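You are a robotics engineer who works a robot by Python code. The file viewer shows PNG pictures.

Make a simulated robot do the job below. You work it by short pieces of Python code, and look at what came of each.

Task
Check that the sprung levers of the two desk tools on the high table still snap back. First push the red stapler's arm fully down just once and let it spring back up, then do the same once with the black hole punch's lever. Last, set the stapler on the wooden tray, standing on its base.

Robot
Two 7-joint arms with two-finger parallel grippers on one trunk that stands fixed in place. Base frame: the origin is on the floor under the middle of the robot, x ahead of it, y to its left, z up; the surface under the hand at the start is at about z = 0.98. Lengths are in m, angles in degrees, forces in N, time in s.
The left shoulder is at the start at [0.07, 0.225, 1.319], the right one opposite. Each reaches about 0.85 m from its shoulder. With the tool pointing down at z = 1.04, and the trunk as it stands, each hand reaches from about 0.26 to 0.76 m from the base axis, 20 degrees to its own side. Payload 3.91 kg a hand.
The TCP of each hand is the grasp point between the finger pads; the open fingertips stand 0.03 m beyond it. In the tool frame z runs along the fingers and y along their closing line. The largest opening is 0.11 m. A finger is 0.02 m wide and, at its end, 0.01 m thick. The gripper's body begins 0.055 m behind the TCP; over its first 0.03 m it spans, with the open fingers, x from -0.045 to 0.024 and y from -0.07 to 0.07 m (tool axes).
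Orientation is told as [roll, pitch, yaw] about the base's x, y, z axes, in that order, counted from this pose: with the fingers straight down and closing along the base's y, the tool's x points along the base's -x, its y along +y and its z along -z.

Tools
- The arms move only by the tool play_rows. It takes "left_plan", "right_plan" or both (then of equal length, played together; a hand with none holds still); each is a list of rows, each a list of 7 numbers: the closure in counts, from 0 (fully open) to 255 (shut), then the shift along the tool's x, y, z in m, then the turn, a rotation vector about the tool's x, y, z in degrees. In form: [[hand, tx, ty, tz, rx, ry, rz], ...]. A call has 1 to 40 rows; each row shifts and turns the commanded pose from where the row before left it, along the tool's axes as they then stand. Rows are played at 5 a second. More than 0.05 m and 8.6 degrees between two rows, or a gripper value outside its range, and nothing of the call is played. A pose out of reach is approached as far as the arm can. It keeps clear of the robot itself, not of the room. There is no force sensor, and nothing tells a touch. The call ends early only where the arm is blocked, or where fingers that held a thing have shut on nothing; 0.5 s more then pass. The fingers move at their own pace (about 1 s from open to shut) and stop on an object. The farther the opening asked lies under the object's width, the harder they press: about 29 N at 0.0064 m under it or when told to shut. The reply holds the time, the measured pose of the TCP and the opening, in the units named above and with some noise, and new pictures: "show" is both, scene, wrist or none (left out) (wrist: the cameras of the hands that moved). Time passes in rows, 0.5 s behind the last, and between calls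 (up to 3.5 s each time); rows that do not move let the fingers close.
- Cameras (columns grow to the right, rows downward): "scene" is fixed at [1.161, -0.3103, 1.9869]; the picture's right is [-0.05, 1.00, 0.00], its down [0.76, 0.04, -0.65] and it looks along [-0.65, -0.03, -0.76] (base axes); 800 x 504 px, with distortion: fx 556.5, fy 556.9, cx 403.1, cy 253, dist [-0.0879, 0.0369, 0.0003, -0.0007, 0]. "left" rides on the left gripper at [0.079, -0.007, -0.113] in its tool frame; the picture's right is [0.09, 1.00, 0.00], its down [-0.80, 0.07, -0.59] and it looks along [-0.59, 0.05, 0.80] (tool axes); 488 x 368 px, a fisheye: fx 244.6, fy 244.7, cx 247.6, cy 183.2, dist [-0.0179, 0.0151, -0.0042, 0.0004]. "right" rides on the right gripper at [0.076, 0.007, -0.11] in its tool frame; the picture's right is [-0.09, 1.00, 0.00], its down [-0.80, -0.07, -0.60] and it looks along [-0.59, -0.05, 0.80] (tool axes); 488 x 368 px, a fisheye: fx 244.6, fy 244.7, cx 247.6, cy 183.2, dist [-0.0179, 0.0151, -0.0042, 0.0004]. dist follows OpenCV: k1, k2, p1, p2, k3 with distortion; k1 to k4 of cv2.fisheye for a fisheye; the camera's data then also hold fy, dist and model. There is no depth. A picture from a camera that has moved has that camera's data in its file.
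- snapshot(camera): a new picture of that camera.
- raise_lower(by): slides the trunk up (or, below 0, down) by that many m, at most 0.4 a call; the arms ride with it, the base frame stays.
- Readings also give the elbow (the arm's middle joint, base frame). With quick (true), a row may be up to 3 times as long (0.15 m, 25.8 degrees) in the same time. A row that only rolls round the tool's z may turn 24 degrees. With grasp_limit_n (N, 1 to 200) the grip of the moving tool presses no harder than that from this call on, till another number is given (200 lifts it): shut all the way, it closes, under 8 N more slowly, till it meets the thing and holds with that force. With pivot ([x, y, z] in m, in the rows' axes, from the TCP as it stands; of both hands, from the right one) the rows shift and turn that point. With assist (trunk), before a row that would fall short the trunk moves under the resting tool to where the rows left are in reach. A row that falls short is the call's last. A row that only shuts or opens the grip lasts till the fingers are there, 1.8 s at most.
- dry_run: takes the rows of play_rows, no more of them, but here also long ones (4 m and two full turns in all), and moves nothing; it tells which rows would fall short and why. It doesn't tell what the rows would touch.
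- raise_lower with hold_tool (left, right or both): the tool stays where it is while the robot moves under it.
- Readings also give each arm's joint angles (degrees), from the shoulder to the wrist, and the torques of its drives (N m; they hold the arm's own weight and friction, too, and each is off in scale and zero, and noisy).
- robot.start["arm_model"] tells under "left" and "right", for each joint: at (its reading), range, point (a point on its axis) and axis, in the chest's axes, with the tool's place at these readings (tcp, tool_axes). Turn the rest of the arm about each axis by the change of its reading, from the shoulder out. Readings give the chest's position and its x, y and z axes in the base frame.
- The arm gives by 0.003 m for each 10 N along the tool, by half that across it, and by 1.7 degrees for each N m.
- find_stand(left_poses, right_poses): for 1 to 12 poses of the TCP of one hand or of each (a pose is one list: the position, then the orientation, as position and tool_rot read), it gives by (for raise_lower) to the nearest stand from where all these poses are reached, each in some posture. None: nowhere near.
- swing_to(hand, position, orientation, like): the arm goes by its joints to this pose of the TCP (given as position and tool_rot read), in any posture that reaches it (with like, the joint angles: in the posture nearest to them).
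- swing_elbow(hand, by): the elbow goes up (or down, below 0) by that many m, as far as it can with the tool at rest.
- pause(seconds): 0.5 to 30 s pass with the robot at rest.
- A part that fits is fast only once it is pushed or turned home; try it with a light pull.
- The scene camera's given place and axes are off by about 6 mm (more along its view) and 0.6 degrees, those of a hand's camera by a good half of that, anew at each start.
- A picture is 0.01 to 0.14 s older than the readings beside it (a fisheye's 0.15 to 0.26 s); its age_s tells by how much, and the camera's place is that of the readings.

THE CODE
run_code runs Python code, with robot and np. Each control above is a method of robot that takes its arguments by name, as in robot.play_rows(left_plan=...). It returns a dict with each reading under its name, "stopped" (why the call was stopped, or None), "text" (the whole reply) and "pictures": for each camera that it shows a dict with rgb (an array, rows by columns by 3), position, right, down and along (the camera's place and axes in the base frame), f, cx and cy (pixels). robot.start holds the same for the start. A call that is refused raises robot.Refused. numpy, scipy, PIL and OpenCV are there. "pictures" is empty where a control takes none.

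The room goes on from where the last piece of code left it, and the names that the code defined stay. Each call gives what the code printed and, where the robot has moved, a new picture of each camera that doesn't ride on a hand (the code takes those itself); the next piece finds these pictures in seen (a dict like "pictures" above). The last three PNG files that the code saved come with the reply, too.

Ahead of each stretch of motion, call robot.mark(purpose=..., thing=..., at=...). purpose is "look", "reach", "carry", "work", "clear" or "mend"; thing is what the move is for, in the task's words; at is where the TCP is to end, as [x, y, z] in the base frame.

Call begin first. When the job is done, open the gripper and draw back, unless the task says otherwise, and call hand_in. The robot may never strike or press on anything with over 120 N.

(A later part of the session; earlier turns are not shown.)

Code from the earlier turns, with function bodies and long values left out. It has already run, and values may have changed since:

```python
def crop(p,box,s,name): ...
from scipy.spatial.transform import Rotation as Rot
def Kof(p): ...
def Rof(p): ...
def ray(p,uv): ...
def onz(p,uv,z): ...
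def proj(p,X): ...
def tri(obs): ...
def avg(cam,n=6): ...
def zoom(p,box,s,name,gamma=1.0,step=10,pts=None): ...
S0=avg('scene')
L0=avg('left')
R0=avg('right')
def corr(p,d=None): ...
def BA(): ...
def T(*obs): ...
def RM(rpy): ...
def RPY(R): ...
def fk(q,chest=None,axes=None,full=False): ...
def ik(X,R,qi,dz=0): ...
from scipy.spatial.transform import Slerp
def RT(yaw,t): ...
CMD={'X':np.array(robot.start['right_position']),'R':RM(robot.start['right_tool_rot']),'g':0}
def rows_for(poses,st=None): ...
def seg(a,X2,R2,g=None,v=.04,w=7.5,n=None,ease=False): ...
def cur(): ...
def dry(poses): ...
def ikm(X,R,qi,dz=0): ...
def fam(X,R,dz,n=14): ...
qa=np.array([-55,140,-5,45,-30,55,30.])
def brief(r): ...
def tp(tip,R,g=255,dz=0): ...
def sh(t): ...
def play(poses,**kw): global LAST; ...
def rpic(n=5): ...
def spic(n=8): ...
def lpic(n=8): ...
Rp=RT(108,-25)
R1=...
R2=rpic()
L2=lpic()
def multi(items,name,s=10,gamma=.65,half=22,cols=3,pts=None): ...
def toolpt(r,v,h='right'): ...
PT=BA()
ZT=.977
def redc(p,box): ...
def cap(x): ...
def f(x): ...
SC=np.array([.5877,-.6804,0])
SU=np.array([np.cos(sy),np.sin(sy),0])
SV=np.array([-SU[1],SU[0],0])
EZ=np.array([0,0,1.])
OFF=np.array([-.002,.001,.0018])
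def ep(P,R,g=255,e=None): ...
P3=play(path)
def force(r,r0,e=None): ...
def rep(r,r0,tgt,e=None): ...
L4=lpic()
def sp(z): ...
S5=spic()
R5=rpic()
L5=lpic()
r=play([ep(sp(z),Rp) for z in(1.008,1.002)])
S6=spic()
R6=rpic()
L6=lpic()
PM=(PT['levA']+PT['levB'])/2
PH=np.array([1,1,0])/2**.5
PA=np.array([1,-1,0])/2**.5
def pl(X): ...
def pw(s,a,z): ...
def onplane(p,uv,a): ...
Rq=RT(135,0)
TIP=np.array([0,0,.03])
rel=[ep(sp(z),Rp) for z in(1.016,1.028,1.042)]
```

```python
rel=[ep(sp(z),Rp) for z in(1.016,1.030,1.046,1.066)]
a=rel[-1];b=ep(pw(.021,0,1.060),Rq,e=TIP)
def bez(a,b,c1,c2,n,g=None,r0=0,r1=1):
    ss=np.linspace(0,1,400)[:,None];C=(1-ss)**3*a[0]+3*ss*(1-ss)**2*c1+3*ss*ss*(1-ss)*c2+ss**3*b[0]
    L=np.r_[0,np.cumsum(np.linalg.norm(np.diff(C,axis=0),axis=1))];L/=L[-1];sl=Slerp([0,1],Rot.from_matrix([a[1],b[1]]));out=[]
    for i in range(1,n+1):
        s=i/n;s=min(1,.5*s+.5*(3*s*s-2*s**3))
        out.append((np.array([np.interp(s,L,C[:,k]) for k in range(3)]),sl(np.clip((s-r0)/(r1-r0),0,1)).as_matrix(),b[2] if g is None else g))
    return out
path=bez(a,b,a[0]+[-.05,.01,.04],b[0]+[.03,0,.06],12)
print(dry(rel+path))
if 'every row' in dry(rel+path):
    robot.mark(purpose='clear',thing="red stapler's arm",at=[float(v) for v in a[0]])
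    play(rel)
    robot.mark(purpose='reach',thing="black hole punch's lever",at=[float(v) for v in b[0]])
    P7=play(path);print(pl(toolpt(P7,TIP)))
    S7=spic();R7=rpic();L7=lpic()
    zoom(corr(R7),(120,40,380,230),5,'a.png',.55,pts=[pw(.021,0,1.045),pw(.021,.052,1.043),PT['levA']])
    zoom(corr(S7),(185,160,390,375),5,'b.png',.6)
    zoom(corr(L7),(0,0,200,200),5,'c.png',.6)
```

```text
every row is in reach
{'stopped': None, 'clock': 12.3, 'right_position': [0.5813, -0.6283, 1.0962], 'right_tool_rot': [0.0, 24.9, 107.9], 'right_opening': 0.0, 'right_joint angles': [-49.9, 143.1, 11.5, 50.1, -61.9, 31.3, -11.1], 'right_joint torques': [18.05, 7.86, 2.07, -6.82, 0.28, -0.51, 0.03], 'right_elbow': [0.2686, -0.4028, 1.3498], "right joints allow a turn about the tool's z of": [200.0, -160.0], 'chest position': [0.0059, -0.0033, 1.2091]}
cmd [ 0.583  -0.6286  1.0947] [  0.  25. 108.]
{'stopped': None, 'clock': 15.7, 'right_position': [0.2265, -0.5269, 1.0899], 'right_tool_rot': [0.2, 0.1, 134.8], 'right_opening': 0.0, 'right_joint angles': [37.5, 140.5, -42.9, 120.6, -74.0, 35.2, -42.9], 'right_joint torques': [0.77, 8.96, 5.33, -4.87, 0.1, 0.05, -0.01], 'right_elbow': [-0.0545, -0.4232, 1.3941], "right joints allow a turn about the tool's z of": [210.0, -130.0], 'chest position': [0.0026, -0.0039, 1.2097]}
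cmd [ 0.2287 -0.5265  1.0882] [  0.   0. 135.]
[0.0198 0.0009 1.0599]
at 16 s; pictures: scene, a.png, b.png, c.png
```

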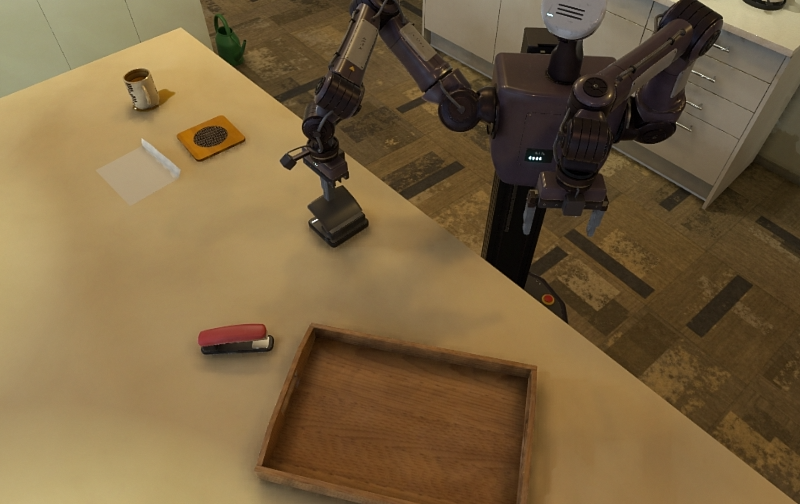

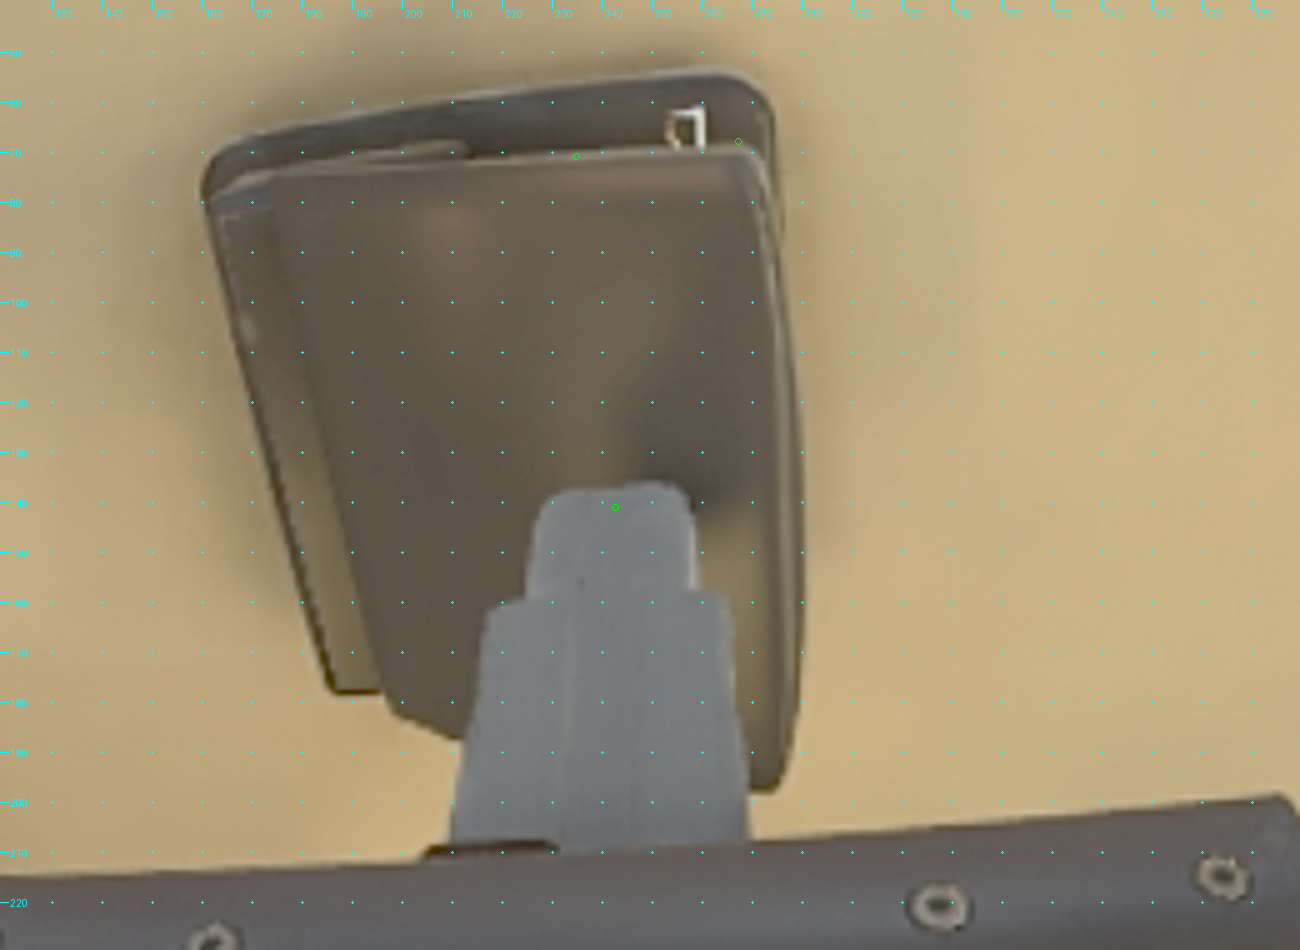

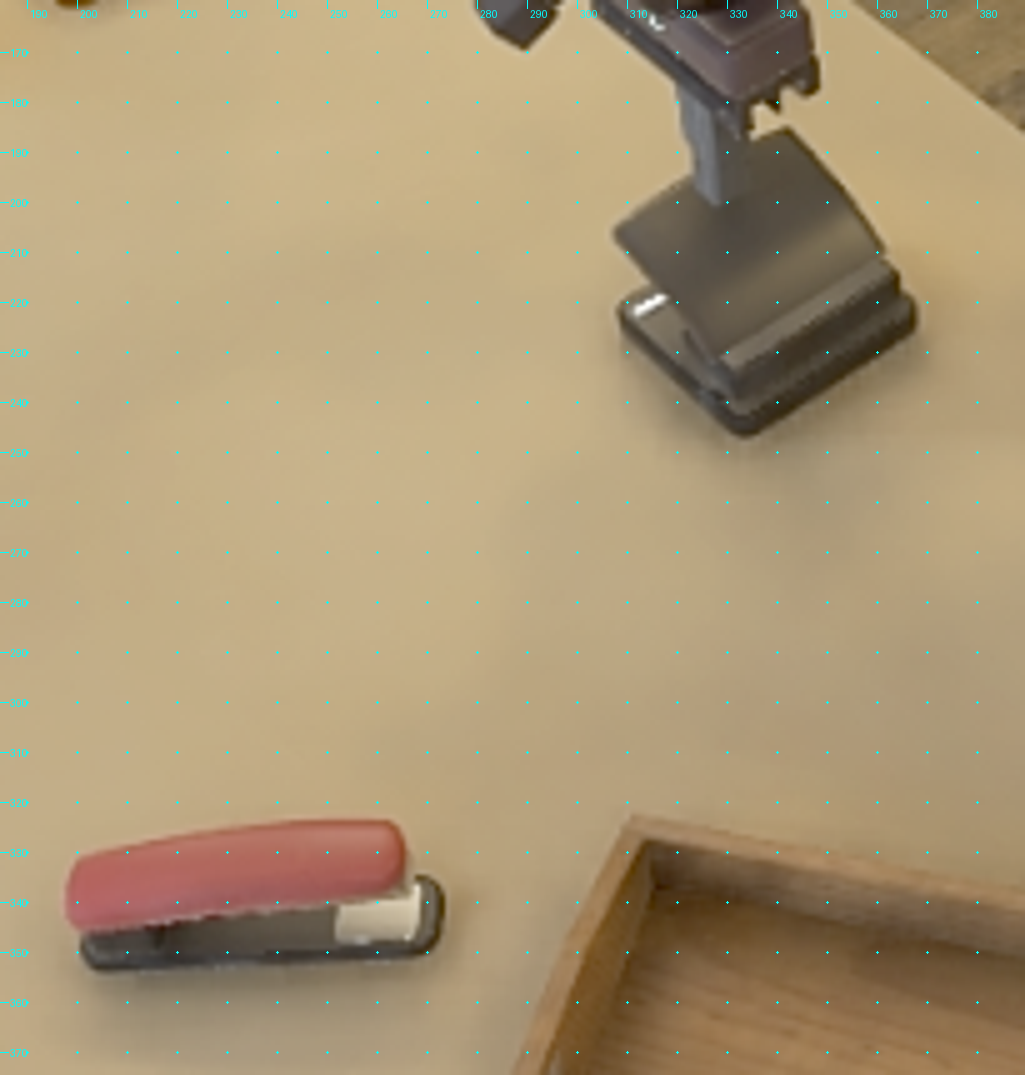

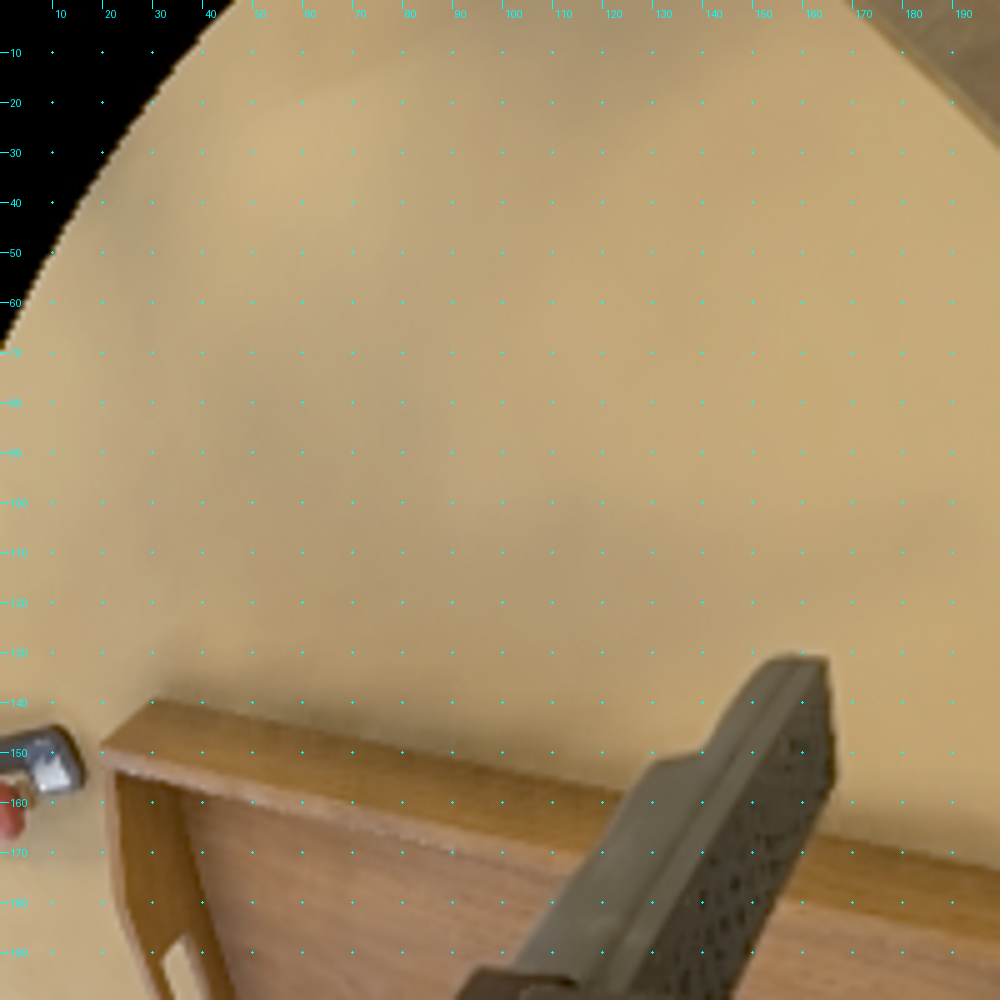

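```python
def pp(z):
    zz=np.clip(z,1.012,1.046);return pw(.078-np.sqrt(.0762**2-(zz-1.008)**2)+.009,0,z)
robot.mark(purpose='work',thing="black hole punch's lever",at=[float(v) for v in ep(pp(1.012),Rq,e=TIP)[0]])
r=play([ep(pp(z),Rq,e=TIP) for z in(1.052,1.045,1.038,1.031,1.024,1.018)]);rep(r,P7,pp(1.018),TIP);print(pl(toolpt(r,TIP)))
S8=spic();R8=rpic()
zoom(corr(R8),(120,20,380,230),5,'a.png',.55)
zoom(corr(S8),(290,165,390,260),10,'b.png',.55)
```

```text
{'stopped': None, 'clock': 17.2, 'right_position': [0.2193, -0.5316, 1.0628], 'right_tool_rot': [0.0, 0.7, 134.7], 'right_opening': 0.0, 'right_joint angles': [38.8, 138.7, -49.1, 120.9, -70.3, 30.6, -43.2], 'right_joint torques': [-4.81, 1.95, -2.29, 0.4, -0.34, -0.09, -0.01], 'right_elbow': [-0.0577, -0.435, 1.3853], "right joints allow a turn about the tool's z of": [210.0, -130.0], 'chest position': [0.0004, 0.0023, 1.2093]}
cmd [ 0.2219 -0.5333  1.0462] [  0.   0. 135.]
  EDGE [ 0.2196 -0.5319  1.0328] err mm [-0.4  0.4 14.8] F [ 1.3  0.8 30.9]
[ 0.0115 -0.0005  1.0328]
at 17 s; pictures: scene, a.png, b.png
```

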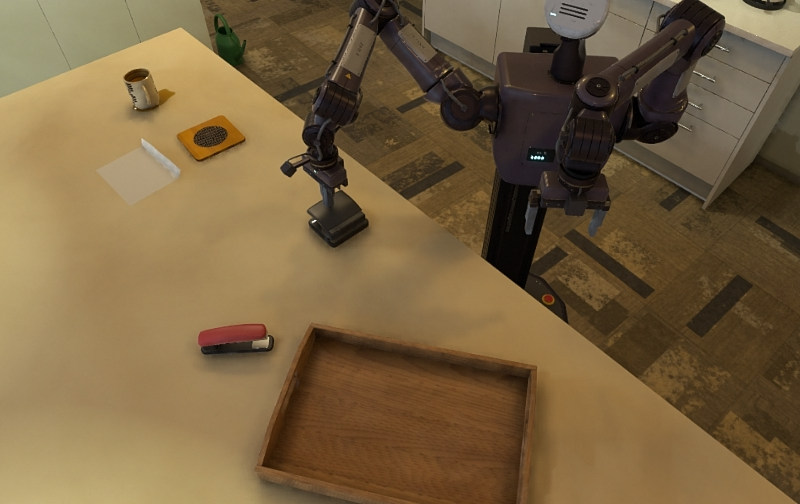

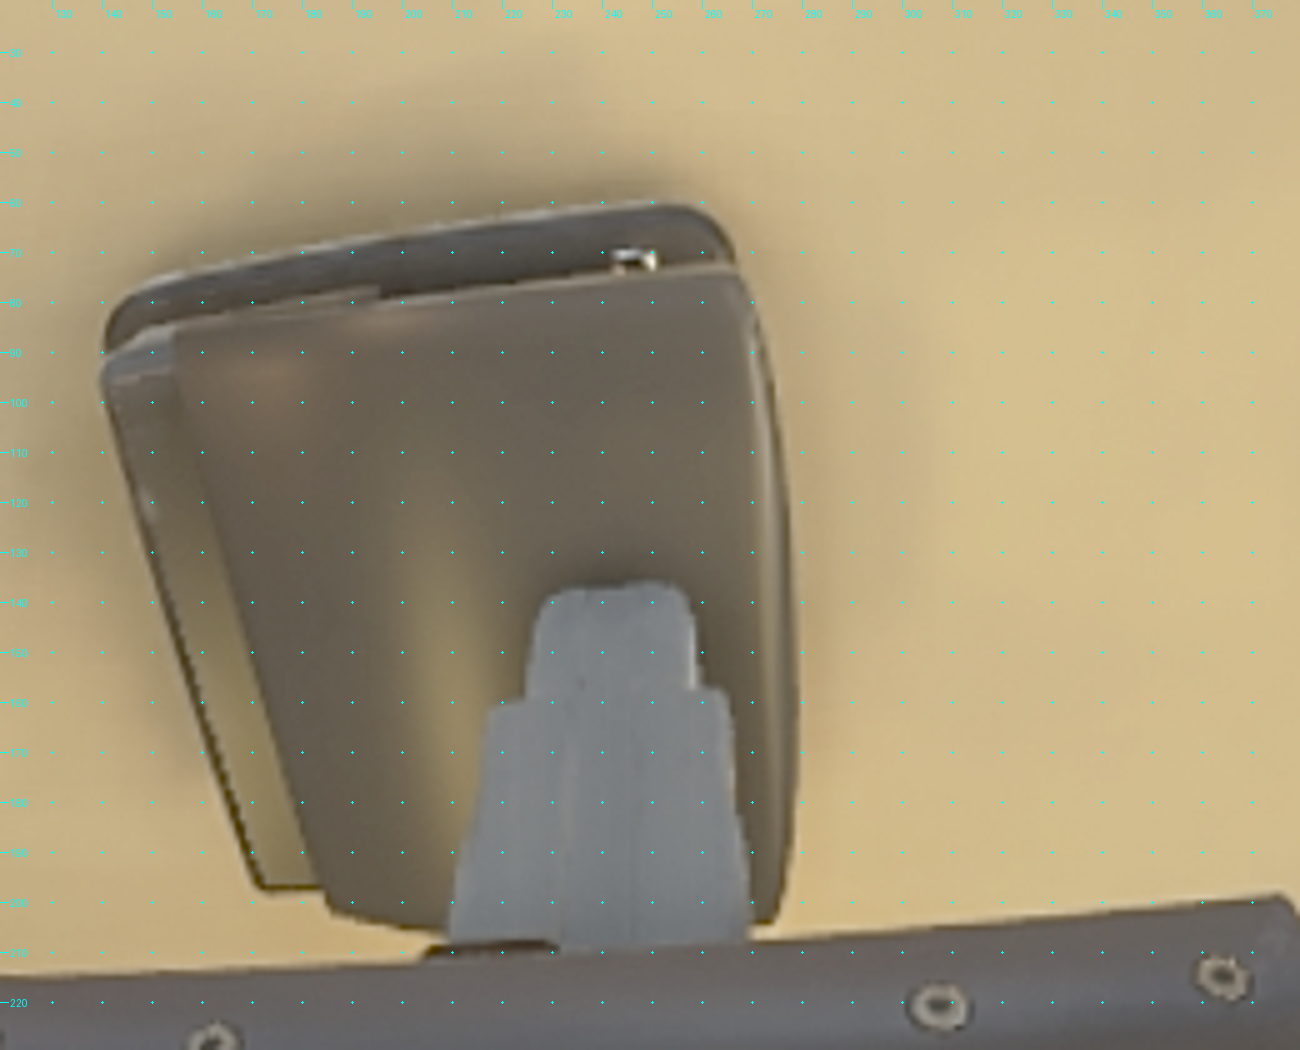

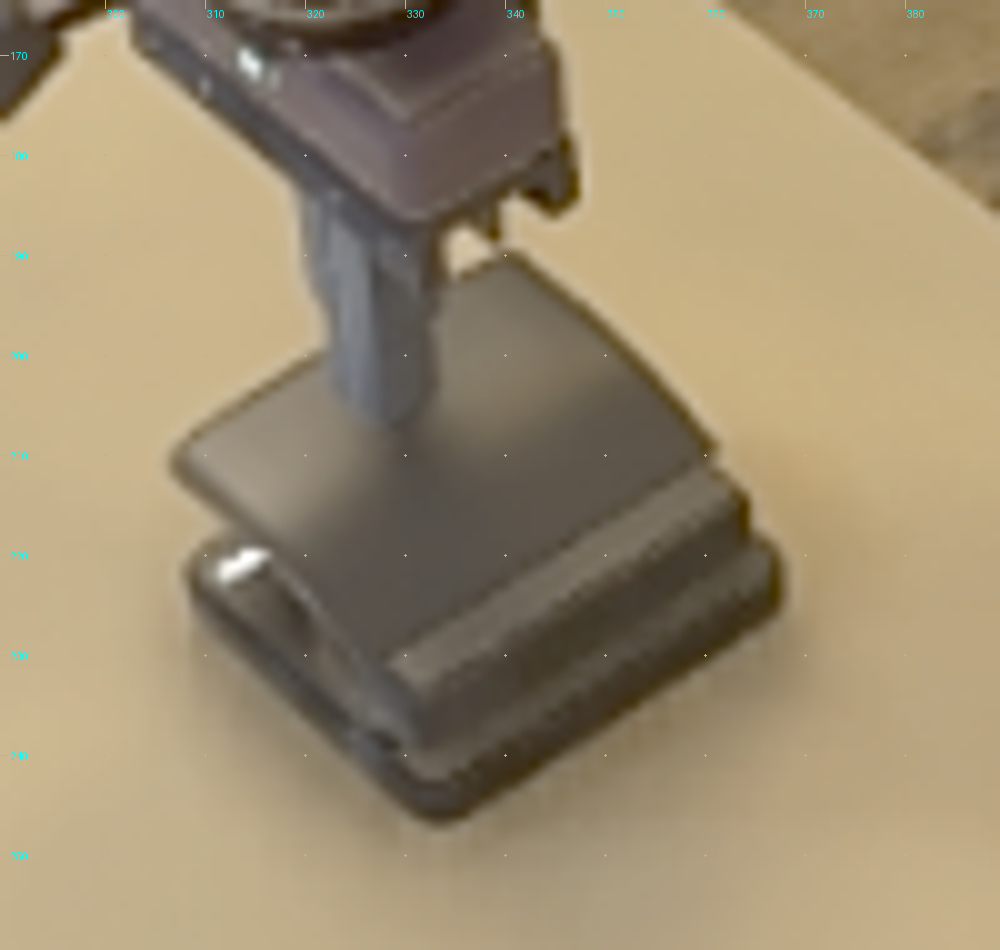

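```python
tg=pp(1.018)-EZ*.006
r=play([ep(tg+EZ*.003,Rq,e=TIP),ep(tg,Rq,e=TIP)]);rep(r,P7,tg,TIP);print(pl(toolpt(r,TIP)))
S9=spic();R9=rpic()
zoom(corr(R9),(120,20,380,230),5,'a.png',.55)
zoom(corr(S9),(290,165,390,260),10,'b.png',.55)
```

```text
{'stopped': None, 'clock': 17.8, 'right_position': [0.2193, -0.5316, 1.0628], 'right_tool_rot': [0.0, 0.7, 134.7], 'right_opening': 0.0, 'right_joint angles': [38.6, 138.4, -48.9, 120.7, -70.3, 30.4, -43.1], 'right_joint torques': [-6.58, -2.05, -4.91, 2.4, 0.29, -0.32, 0.11], 'right_elbow': [-0.0555, -0.4351, 1.3834], "right joints allow a turn about the tool's z of": [210.0, -130.0], 'chest position': [-0.0, 0.0031, 1.2091]}
cmd [ 0.2219 -0.5333  1.0402] [  0.   0. 135.]
  EDGE [ 0.2196 -0.5319  1.0328] err mm [-0.4  0.4 20.8] F [-1.4  1.9 45.4]
[ 0.0115 -0.0005  1.0328]
at 18 s; pictures: scene, a.png, b.png
```

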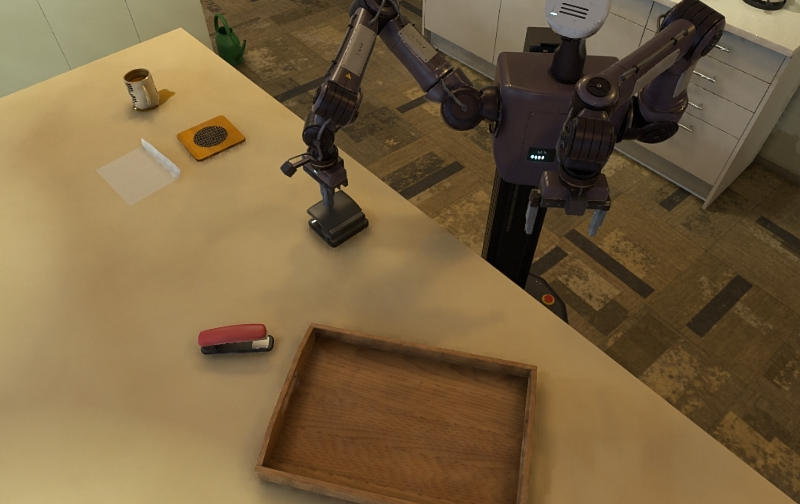

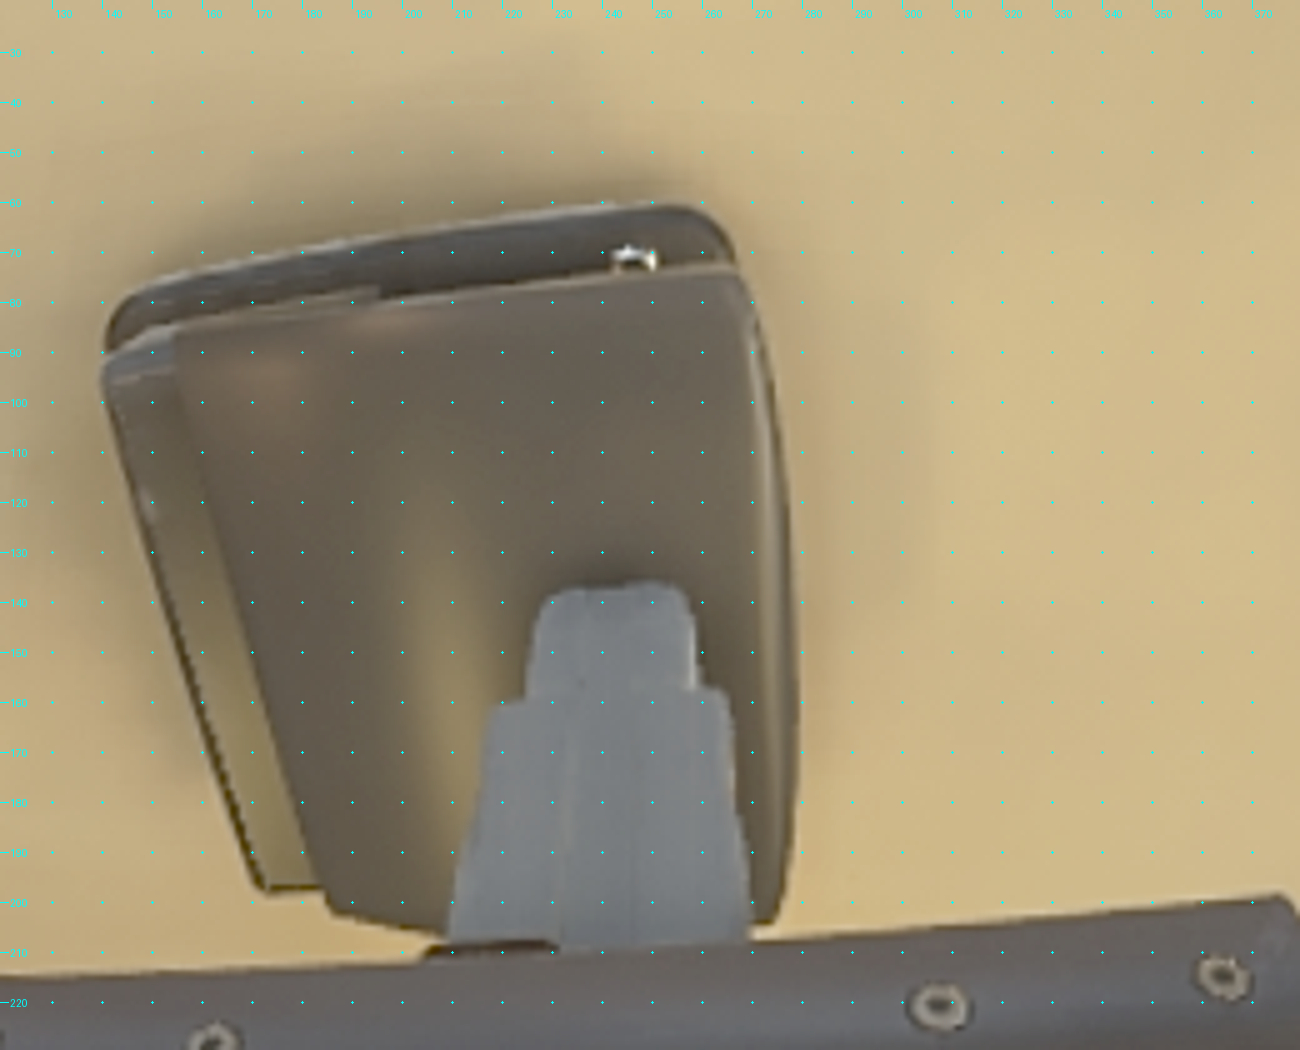

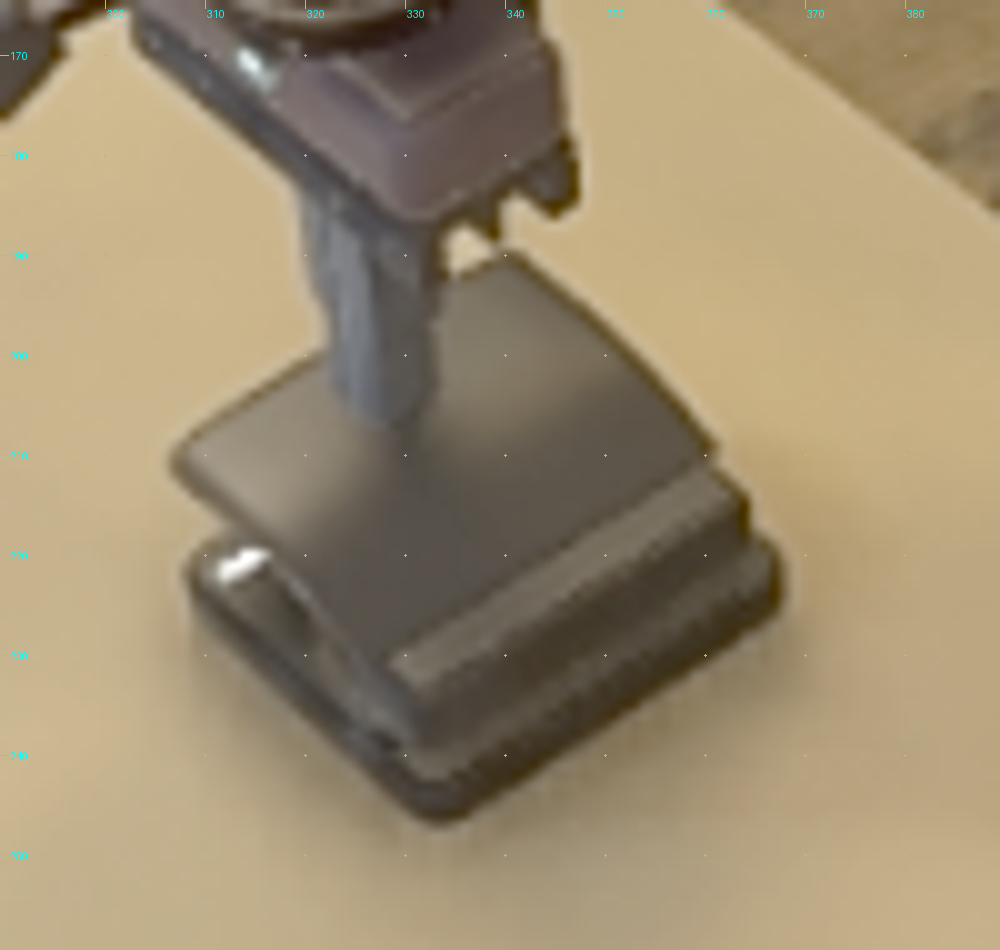

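```python
ch=np.array(robot.start['chest position'])+[0.005,-.002,-.11]
x,r_=fk(P3['right_joint angles'],ch);MD=x-np.array(P3['right_position']);MR=r_@RM(P3['right_tool_rot']).T;print(MD,Rot.from_matrix(MR).as_rotvec(degrees=True))
for t in(28,31,34,38):
  for s in(0,.008,.016):
    R=RT(96.3,-t);X=SC+SU*s+EZ*1.023
    q,e,_=ikm(X+MD,MR@R,qa,-.11);q2,e2,_=ikm(X+MD+EZ*.02,MR@R,qa,-.11)
    print(t,s,q.round(0),round(e,1),round(e2,1),'clear',round(.055-((.068-s)*np.sin(np.radians(t))+.013*np.cos(np.radians(t))),4),sh(dry([(X-OFF-.07*R[:,2],R,255),(X-OFF,R,255)])))
print('tray floor',[onz(corr(S0),(315,337),z) for z in(.98,.985,.99)],PT['trayAin'])
print([onz(corr(L0),(60,132),z) for z in(.98,.985,.99)]);print([onz(corr(L2),(36,157.3),z) for z in(.98,.985,.99)])
Ai,Bi,Ci=PT['trayAin'],PT['trayBin'],PT['trayCin'];Di=Bi+Ci-Ai;print(Di,(Bi+Ci)/2)
for p,a_,b_ in((R1,(53,290.5),(59.7,284)),(R2,(28.3,313.3),(36,305.5))):print(onz(corr(p),a_,1.0195),[onz(corr(p),b_,z) for z in(.98,.985,.99)])
for yaw in(110,120,135):
  for X in([.67,-.42,1.03],[.70,-.40,1.03],[.72,-.38,1.03]):
    R=RT(yaw,-31);q,e,_=ikm(np.array(X)+MD,MR@R,qa,-.11);print(yaw,X,q.round(0),round(e,1))
```

```text
[-0.0014  0.0008  0.0028] [-0.1525 -0.0421  0.0578]
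28 0 [-66. 147.  -2.  39. -45.  41.  11.] 3.2 2.4 clear 0.0116 right hand would fall short: row 2 (row 2: joint 1, 2 at its end ; short by 0.023 m and 0.0 degrees)
28 0.008 [-66. 147.   1.  39. -48.  39.   9.] 0.8 0.1 clear 0.0154 right hand would fall short: row 2 (row 2: joint 1, 2 at its end ; short by 0.009 m and 0.0 degrees)
28 0.016 [-65. 147.   4.  40. -52.  37.   7.] 0.0 0.0 clear 0.0191 every row is in reach
31 0 [-66. 147.   1.  40. -48.  36.  10.] 1.5 0.2 clear 0.0088 right hand would fall short: row 2 (row 2: joint 1, 2 at its end ; short by 0.012 m and 0.0 degrees)
31 0.008 [-66. 146.   5.  40. -52.  33.   7.] 0.0 0.0 clear 0.013 every row is in reach
31 0.016 [-65. 145.   9.  41. -56.  30.   4.] 0.0 0.0 clear 0.0171 every row is in reach
34 0 [-66. 147.   3.  41. -50.  31.   9.] 0.0 0.0 clear 0.0062 every row is in reach
34 0.008 [-66. 145.  11.  41. -57.  26.   4.] 0.0 0.0 clear 0.0107 every row is in reach
34 0.016 [-65. 144.  14.  43. -59.  23.   3.] 0.0 0.0 clear 0.0151 every row is in reach
38 0 [-66. 145.   9.  42. -55.  22.   6.] 0.0 0.0 clear 0.0029 every row is in reach
38 0.008 [-66. 143.  16.  43. -60.  17.   2.] 0.0 0.0 clear 0.0078 every row is in reach
38 0.016 [-65. 143.  18.  45. -61.  14.   2.] 0.0 0.0 clear 0.0127 every row is in reach
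tray floor [array([ 0.5602, -0.5199,  0.98  ]), array([ 0.5632, -0.5189,  0.985 ]), array([ 0.5662, -0.5178,  0.99  ])] [ 0.5625 -0.5185  1.0208]
[array([ 0.5881, -0.5254,  0.98  ]), array([ 0.5857, -0.5204,  0.985 ]), array([ 0.5833, -0.5155,  0.99  ])]
[array([ 0.6004, -0.5302,  0.98  ]), array([ 0.5972, -0.5237,  0.985 ]), array([ 0.5939, -0.5173,  0.99  ])]
[ 0.9159 -0.1359  1.0183] [ 0.7392 -0.3272  1.0196]
[ 0.9147 -0.1395  1.0195] [array([ 0.923 , -0.1321,  0.98  ]), array([ 0.9176, -0.1381,  0.985 ]), array([ 0.9123, -0.1442,  0.99  ])]
[ 0.914  -0.1416  1.0195] [array([ 0.9245, -0.1321,  0.98  ]), array([ 0.9172, -0.1403,  0.985 ]), array([ 0.9098, -0.1486,  0.99  ])]
110 [0.67, -0.42, 1.03] [-66. 147.  52.  61. -78.  -2.   3.] 26.3
110 [0.7, -0.4, 1.03] [-66. 147.  53.  62. -75.  -3.   4.] 52.2
110 [0.72, -0.38, 1.03] [-66. 147.  54.  63. -74.  -4.   5.] 71.2
120 [0.67, -0.42, 1.03] [-66. 147.  51.  61. -74.  -2.  -5.] 8.8
120 [0.7, -0.4, 1.03] [-66. 147.  53.  62. -72.  -3.  -5.] 34.8
120 [0.72, -0.38, 1.03] [-66. 147.  54.  63. -71.  -3.  -4.] 53.9
135 [0.67, -0.42, 1.03] [-60. 145.  43.  68. -63.   3. -14.] 0.0
135 [0.7, -0.4, 1.03] [-66. 147.  51.  61. -66.   0. -18.] 9.8
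135 [0.72, -0.38, 1.03] [-66. 147.  52.  62. -65.  -1. -17.] 28.9
at 18 s; pictures: scene
```

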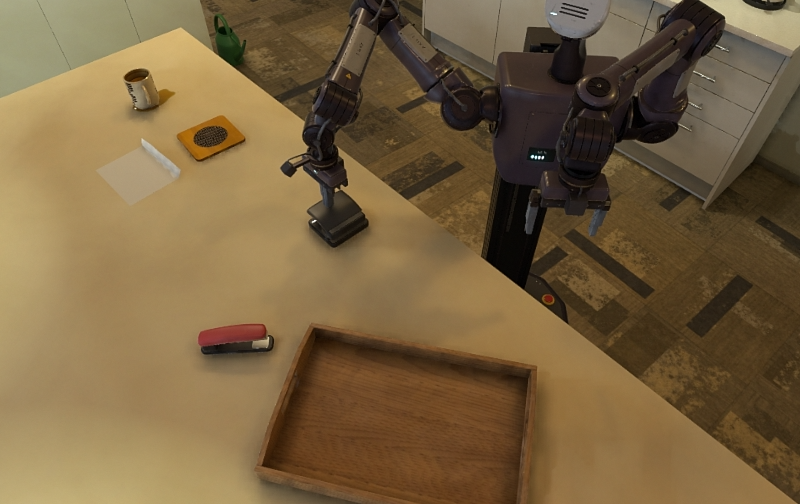

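```python
Rg=RT(96.3,-32);XG=SC+SU*.010+EZ*1.023
rel=[ep(pp(1.018)+EZ*.008,Rq,e=TIP),ep(pw(.014,0,1.040),Rq,e=TIP),ep(pw(.019,0,1.056),Rq,e=TIP),ep(pw(.022,0.002,1.078),Rq,e=TIP)]
a=rel[-1];b=(XG-OFF-.07*Rg[:,2],Rg,85)
path=bez(a,b,a[0]+[.05,-.01,.03],b[0]+[-.04,.025,.035],12)
print(dry(rel+path+[(XG-OFF,Rg,85)]))
for yaw in(150,160,170.3):
  for X in([.69,-.41,1.031],[.71,-.40,1.031],[.72,-.38,1.031]):
    R=RT(yaw,-32);q,e,_=ikm(np.array(X)+MD,MR@R,qa,-.11);print(yaw,X,q.round(0),round(e,1))
if 'every row' in dry(rel+path):
    robot.mark(purpose='clear',thing="black hole punch's lever",at=[float(v) for v in a[0]])
    play(rel)
    robot.mark(purpose='reach',thing="red stapler",at=[float(v) for v in XG])
    P10=play(path)
    S10=spic();R10=rpic()
    zoom(corr(R10),(120,20,380,230),5,'a.png',.7,pts=[SC+SU*s+EZ*1.023+SV*v for s in(-.05,.01,.05) for v in(-.016,0,.016)])
    zoom(corr(S10),(185,160,390,375),5,'b.png',.6)
    d=np.array(P10['right_position'])-(b[0]+OFF);print(d@SU,d@SV,d[2])
```

```text
every row is in reach
150 [0.69, -0.41, 1.031] [-60. 143.  42.  69. -55.   4. -28.] 0.0
150 [0.71, -0.4, 1.031] [-64. 146.  45.  62. -56.   5. -29.] 0.0
150 [0.72, -0.38, 1.031] [-66. 147.  50.  61. -58.   3. -30.] 4.9
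160 [0.69, -0.41, 1.031] [-57. 140.  39.  72. -49.   7. -37.] 0.0
160 [0.71, -0.4, 1.031] [-61. 143.  42.  66. -50.   8. -38.] 0.0
160 [0.72, -0.38, 1.031] [-63. 146.  45.  63. -51.   8. -37.] 0.0
170.3 [0.69, -0.41, 1.031] [-55. 138.  36.  73. -43.  11. -46.] 0.0
170.3 [0.71, -0.4, 1.031] [-59. 141.  39.  67. -44.  13. -46.] 0.0
170.3 [0.72, -0.38, 1.031] [-61. 144.  42.  65. -45.  12. -46.] 0.0
{'stopped': None, 'clock': 19.2, 'right_position': [0.2275, -0.5265, 1.1085], 'right_tool_rot': [0.2, 0.2, 134.8], 'right_opening': 0.0, 'right_joint angles': [36.2, 141.6, -40.0, 119.0, -75.7, 37.8, -44.1], 'right_joint torques': [1.12, 9.03, 5.16, -5.11, 0.17, -0.05, -0.06], 'right_elbow': [-0.0513, -0.4202, 1.4021], "right joints allow a turn about the tool's z of": [210.0, -130.0], 'chest position': [0.0031, -0.0018, 1.2098]}
cmd [ 0.2308 -0.5272  1.1062] [  0.   0. 135.]
{'stopped': None, 'clock': 22.8, 'right_position': [0.5815, -0.6337, 1.0828], 'right_tool_rot': [0.1, 32.0, 96.3], 'right_opening': 0.0734, 'right_joint angles': [-55.5, 145.6, 13.8, 47.6, -66.2, 24.3, 0.0], 'right_joint torques': [19.54, 6.09, 1.66, -6.57, 0.02, -0.58, 0.02], 'right_elbow': [0.2868, -0.3898, 1.3343], "right joints allow a turn about the tool's z of": [190.0, -170.0], 'chest position': [0.0049, -0.0025, 1.2101]}
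cmd [ 0.5845 -0.6346  1.0806] [ 0.  32.  96.3]
3.980852197073899e-06 0.0010379655958702313 0.0004366332690501906
at 23 s; pictures: scene, a.png, b.png
```

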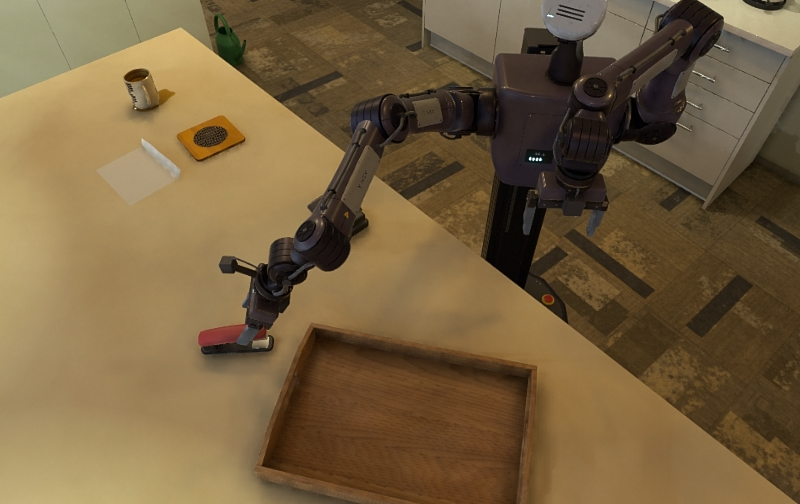

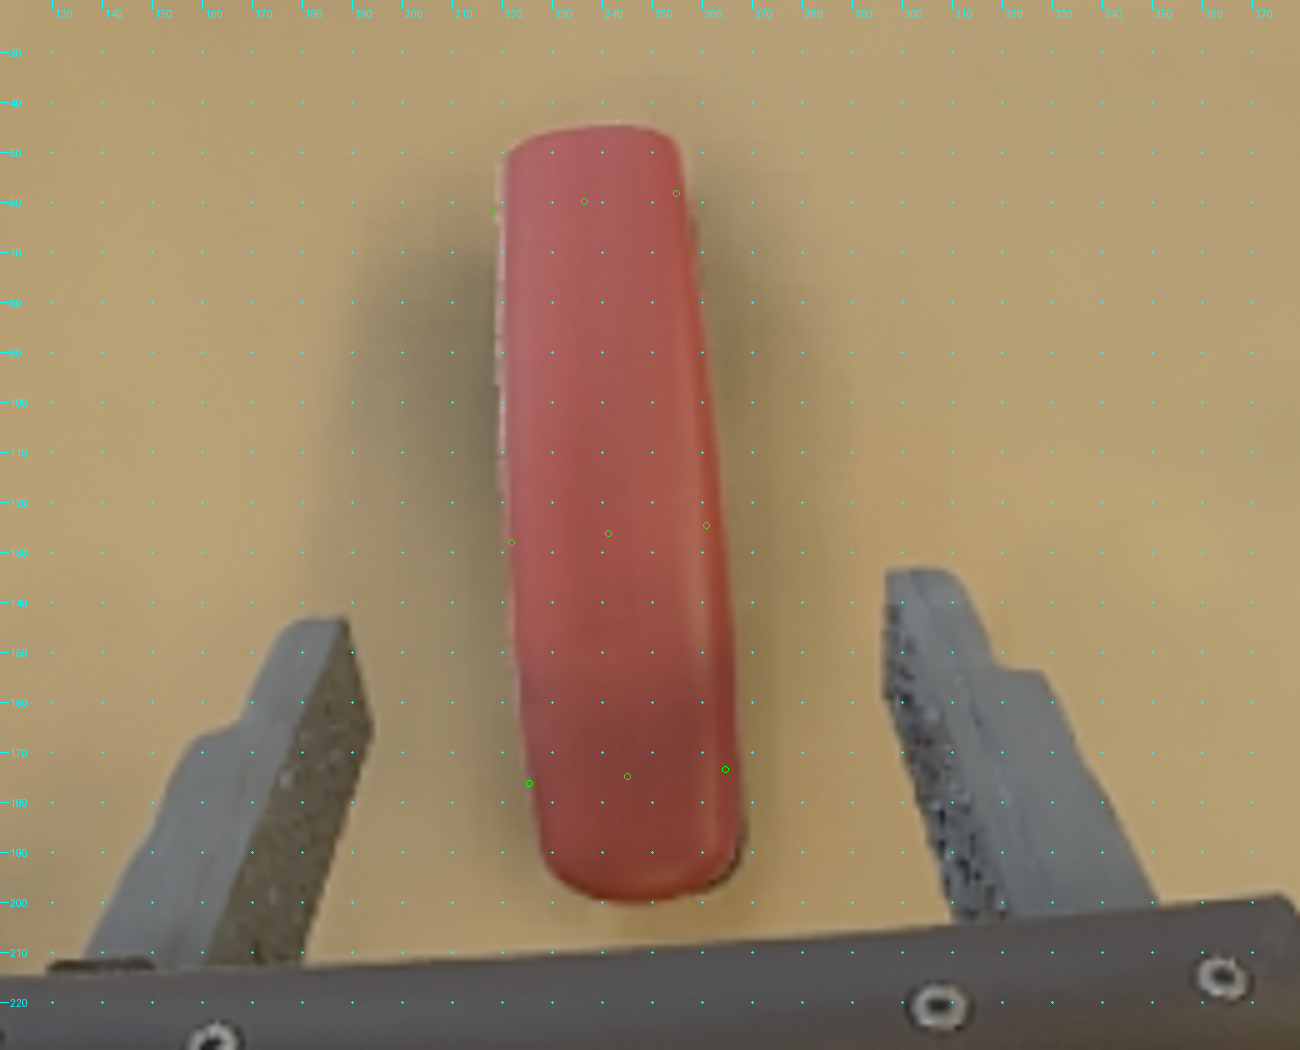

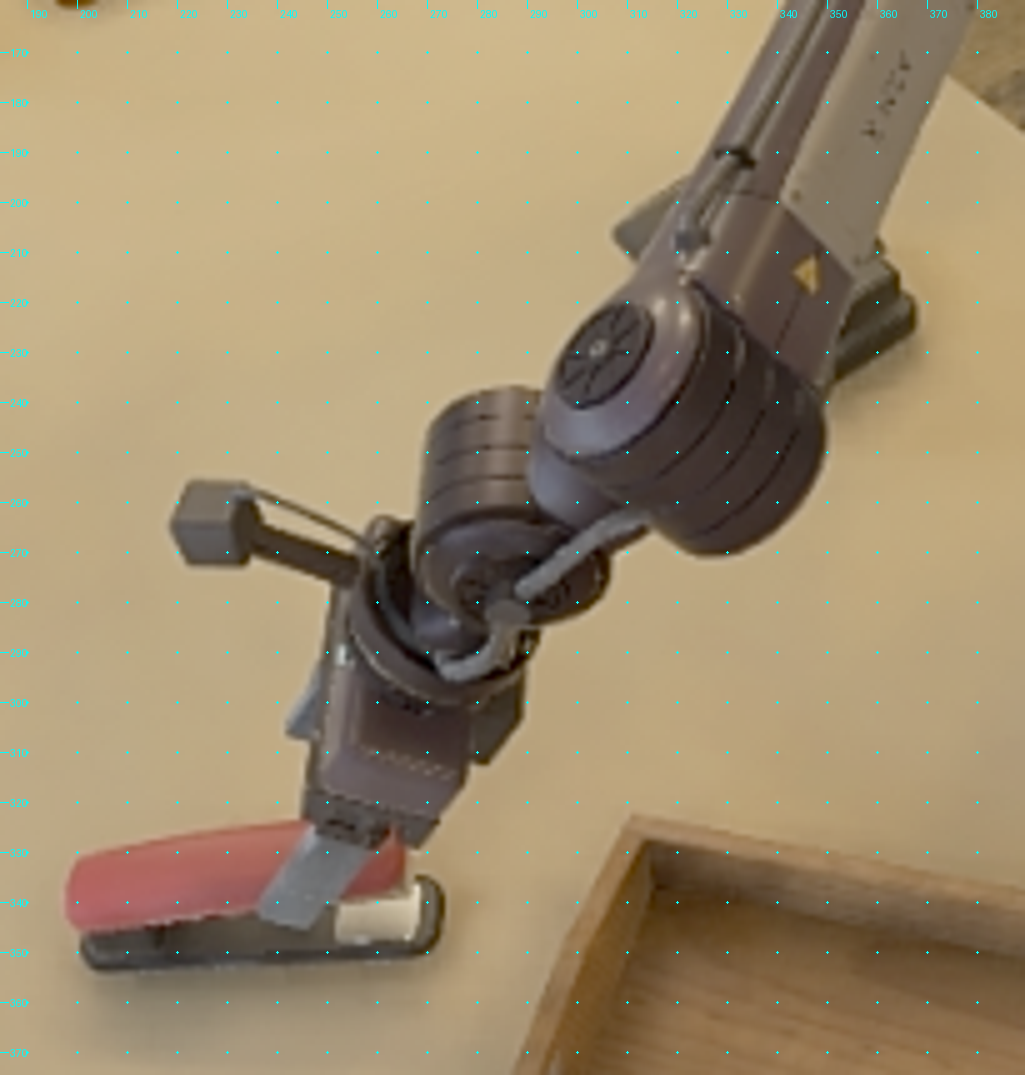

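```python
path=seg(cur(),XG-OFF,Rg,85,n=5,ease=True)
print(dry(path))
robot.mark(purpose='reach',thing="red stapler",at=[float(v) for v in XG])
P11=play(path)
d=np.array(P11['right_position'])-XG;print(d@SU,d@SV,d[2])
if np.linalg.norm(d)<.005 and not P11['stopped']:
    P12=play([(CMD['X'],Rg,255)]);print(force(P12,P11,np.zeros(3)))
S12=spic();R12=rpic()
zoom(corr(R12),(120,0,380,230),5,'a.png',.7)
zoom(corr(S12),(185,285,320,385),9,'b.png',.7)
```

```text
every row is in reach
{'stopped': None, 'clock': 24.3, 'right_position': [0.5854, -0.6699, 1.024], 'right_tool_rot': [0.1, 32.0, 96.3], 'right_opening': 0.0734, 'right_joint angles': [-65.3, 146.3, 5.9, 41.3, -53.1, 31.2, 7.0], 'right_joint torques': [19.31, 4.92, 0.2, -7.68, 0.05, -0.44, -0.04], 'right_elbow': [0.3062, -0.3881, 1.2975], "right joints allow a turn about the tool's z of": [160.0, -180.0], 'chest position': [0.0056, -0.0026, 1.2104]}
cmd [ 0.5886 -0.6715  1.0212] [-0.  32.  96.3]
0.0006889789477887817 0.0011338999310908841 0.001000000000000112
{'stopped': None, 'clock': 25.4, 'right_position': [0.5856, -0.6704, 1.0238], 'right_tool_rot': [0.1, 32.1, 96.4], 'right_opening': 0.0353, 'right_joint angles': [-65.2, 146.3, 6.0, 41.5, -53.1, 30.9, 7.0], 'right_joint torques': [18.91, 5.22, 0.41, -6.93, -0.08, -0.05, -0.01], 'right_elbow': [0.3087, -0.3913, 1.2959], "right joints allow a turn about the tool's z of": [160.0, -180.0], 'chest position': [0.0056, -0.0028, 1.2103]}
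cmd [ 0.5886 -0.6715  1.0212] [ 0.  32.  96.3]
[ 1.  -1.8  0.5]
at 25 s; pictures: scene, a.png, b.png
```

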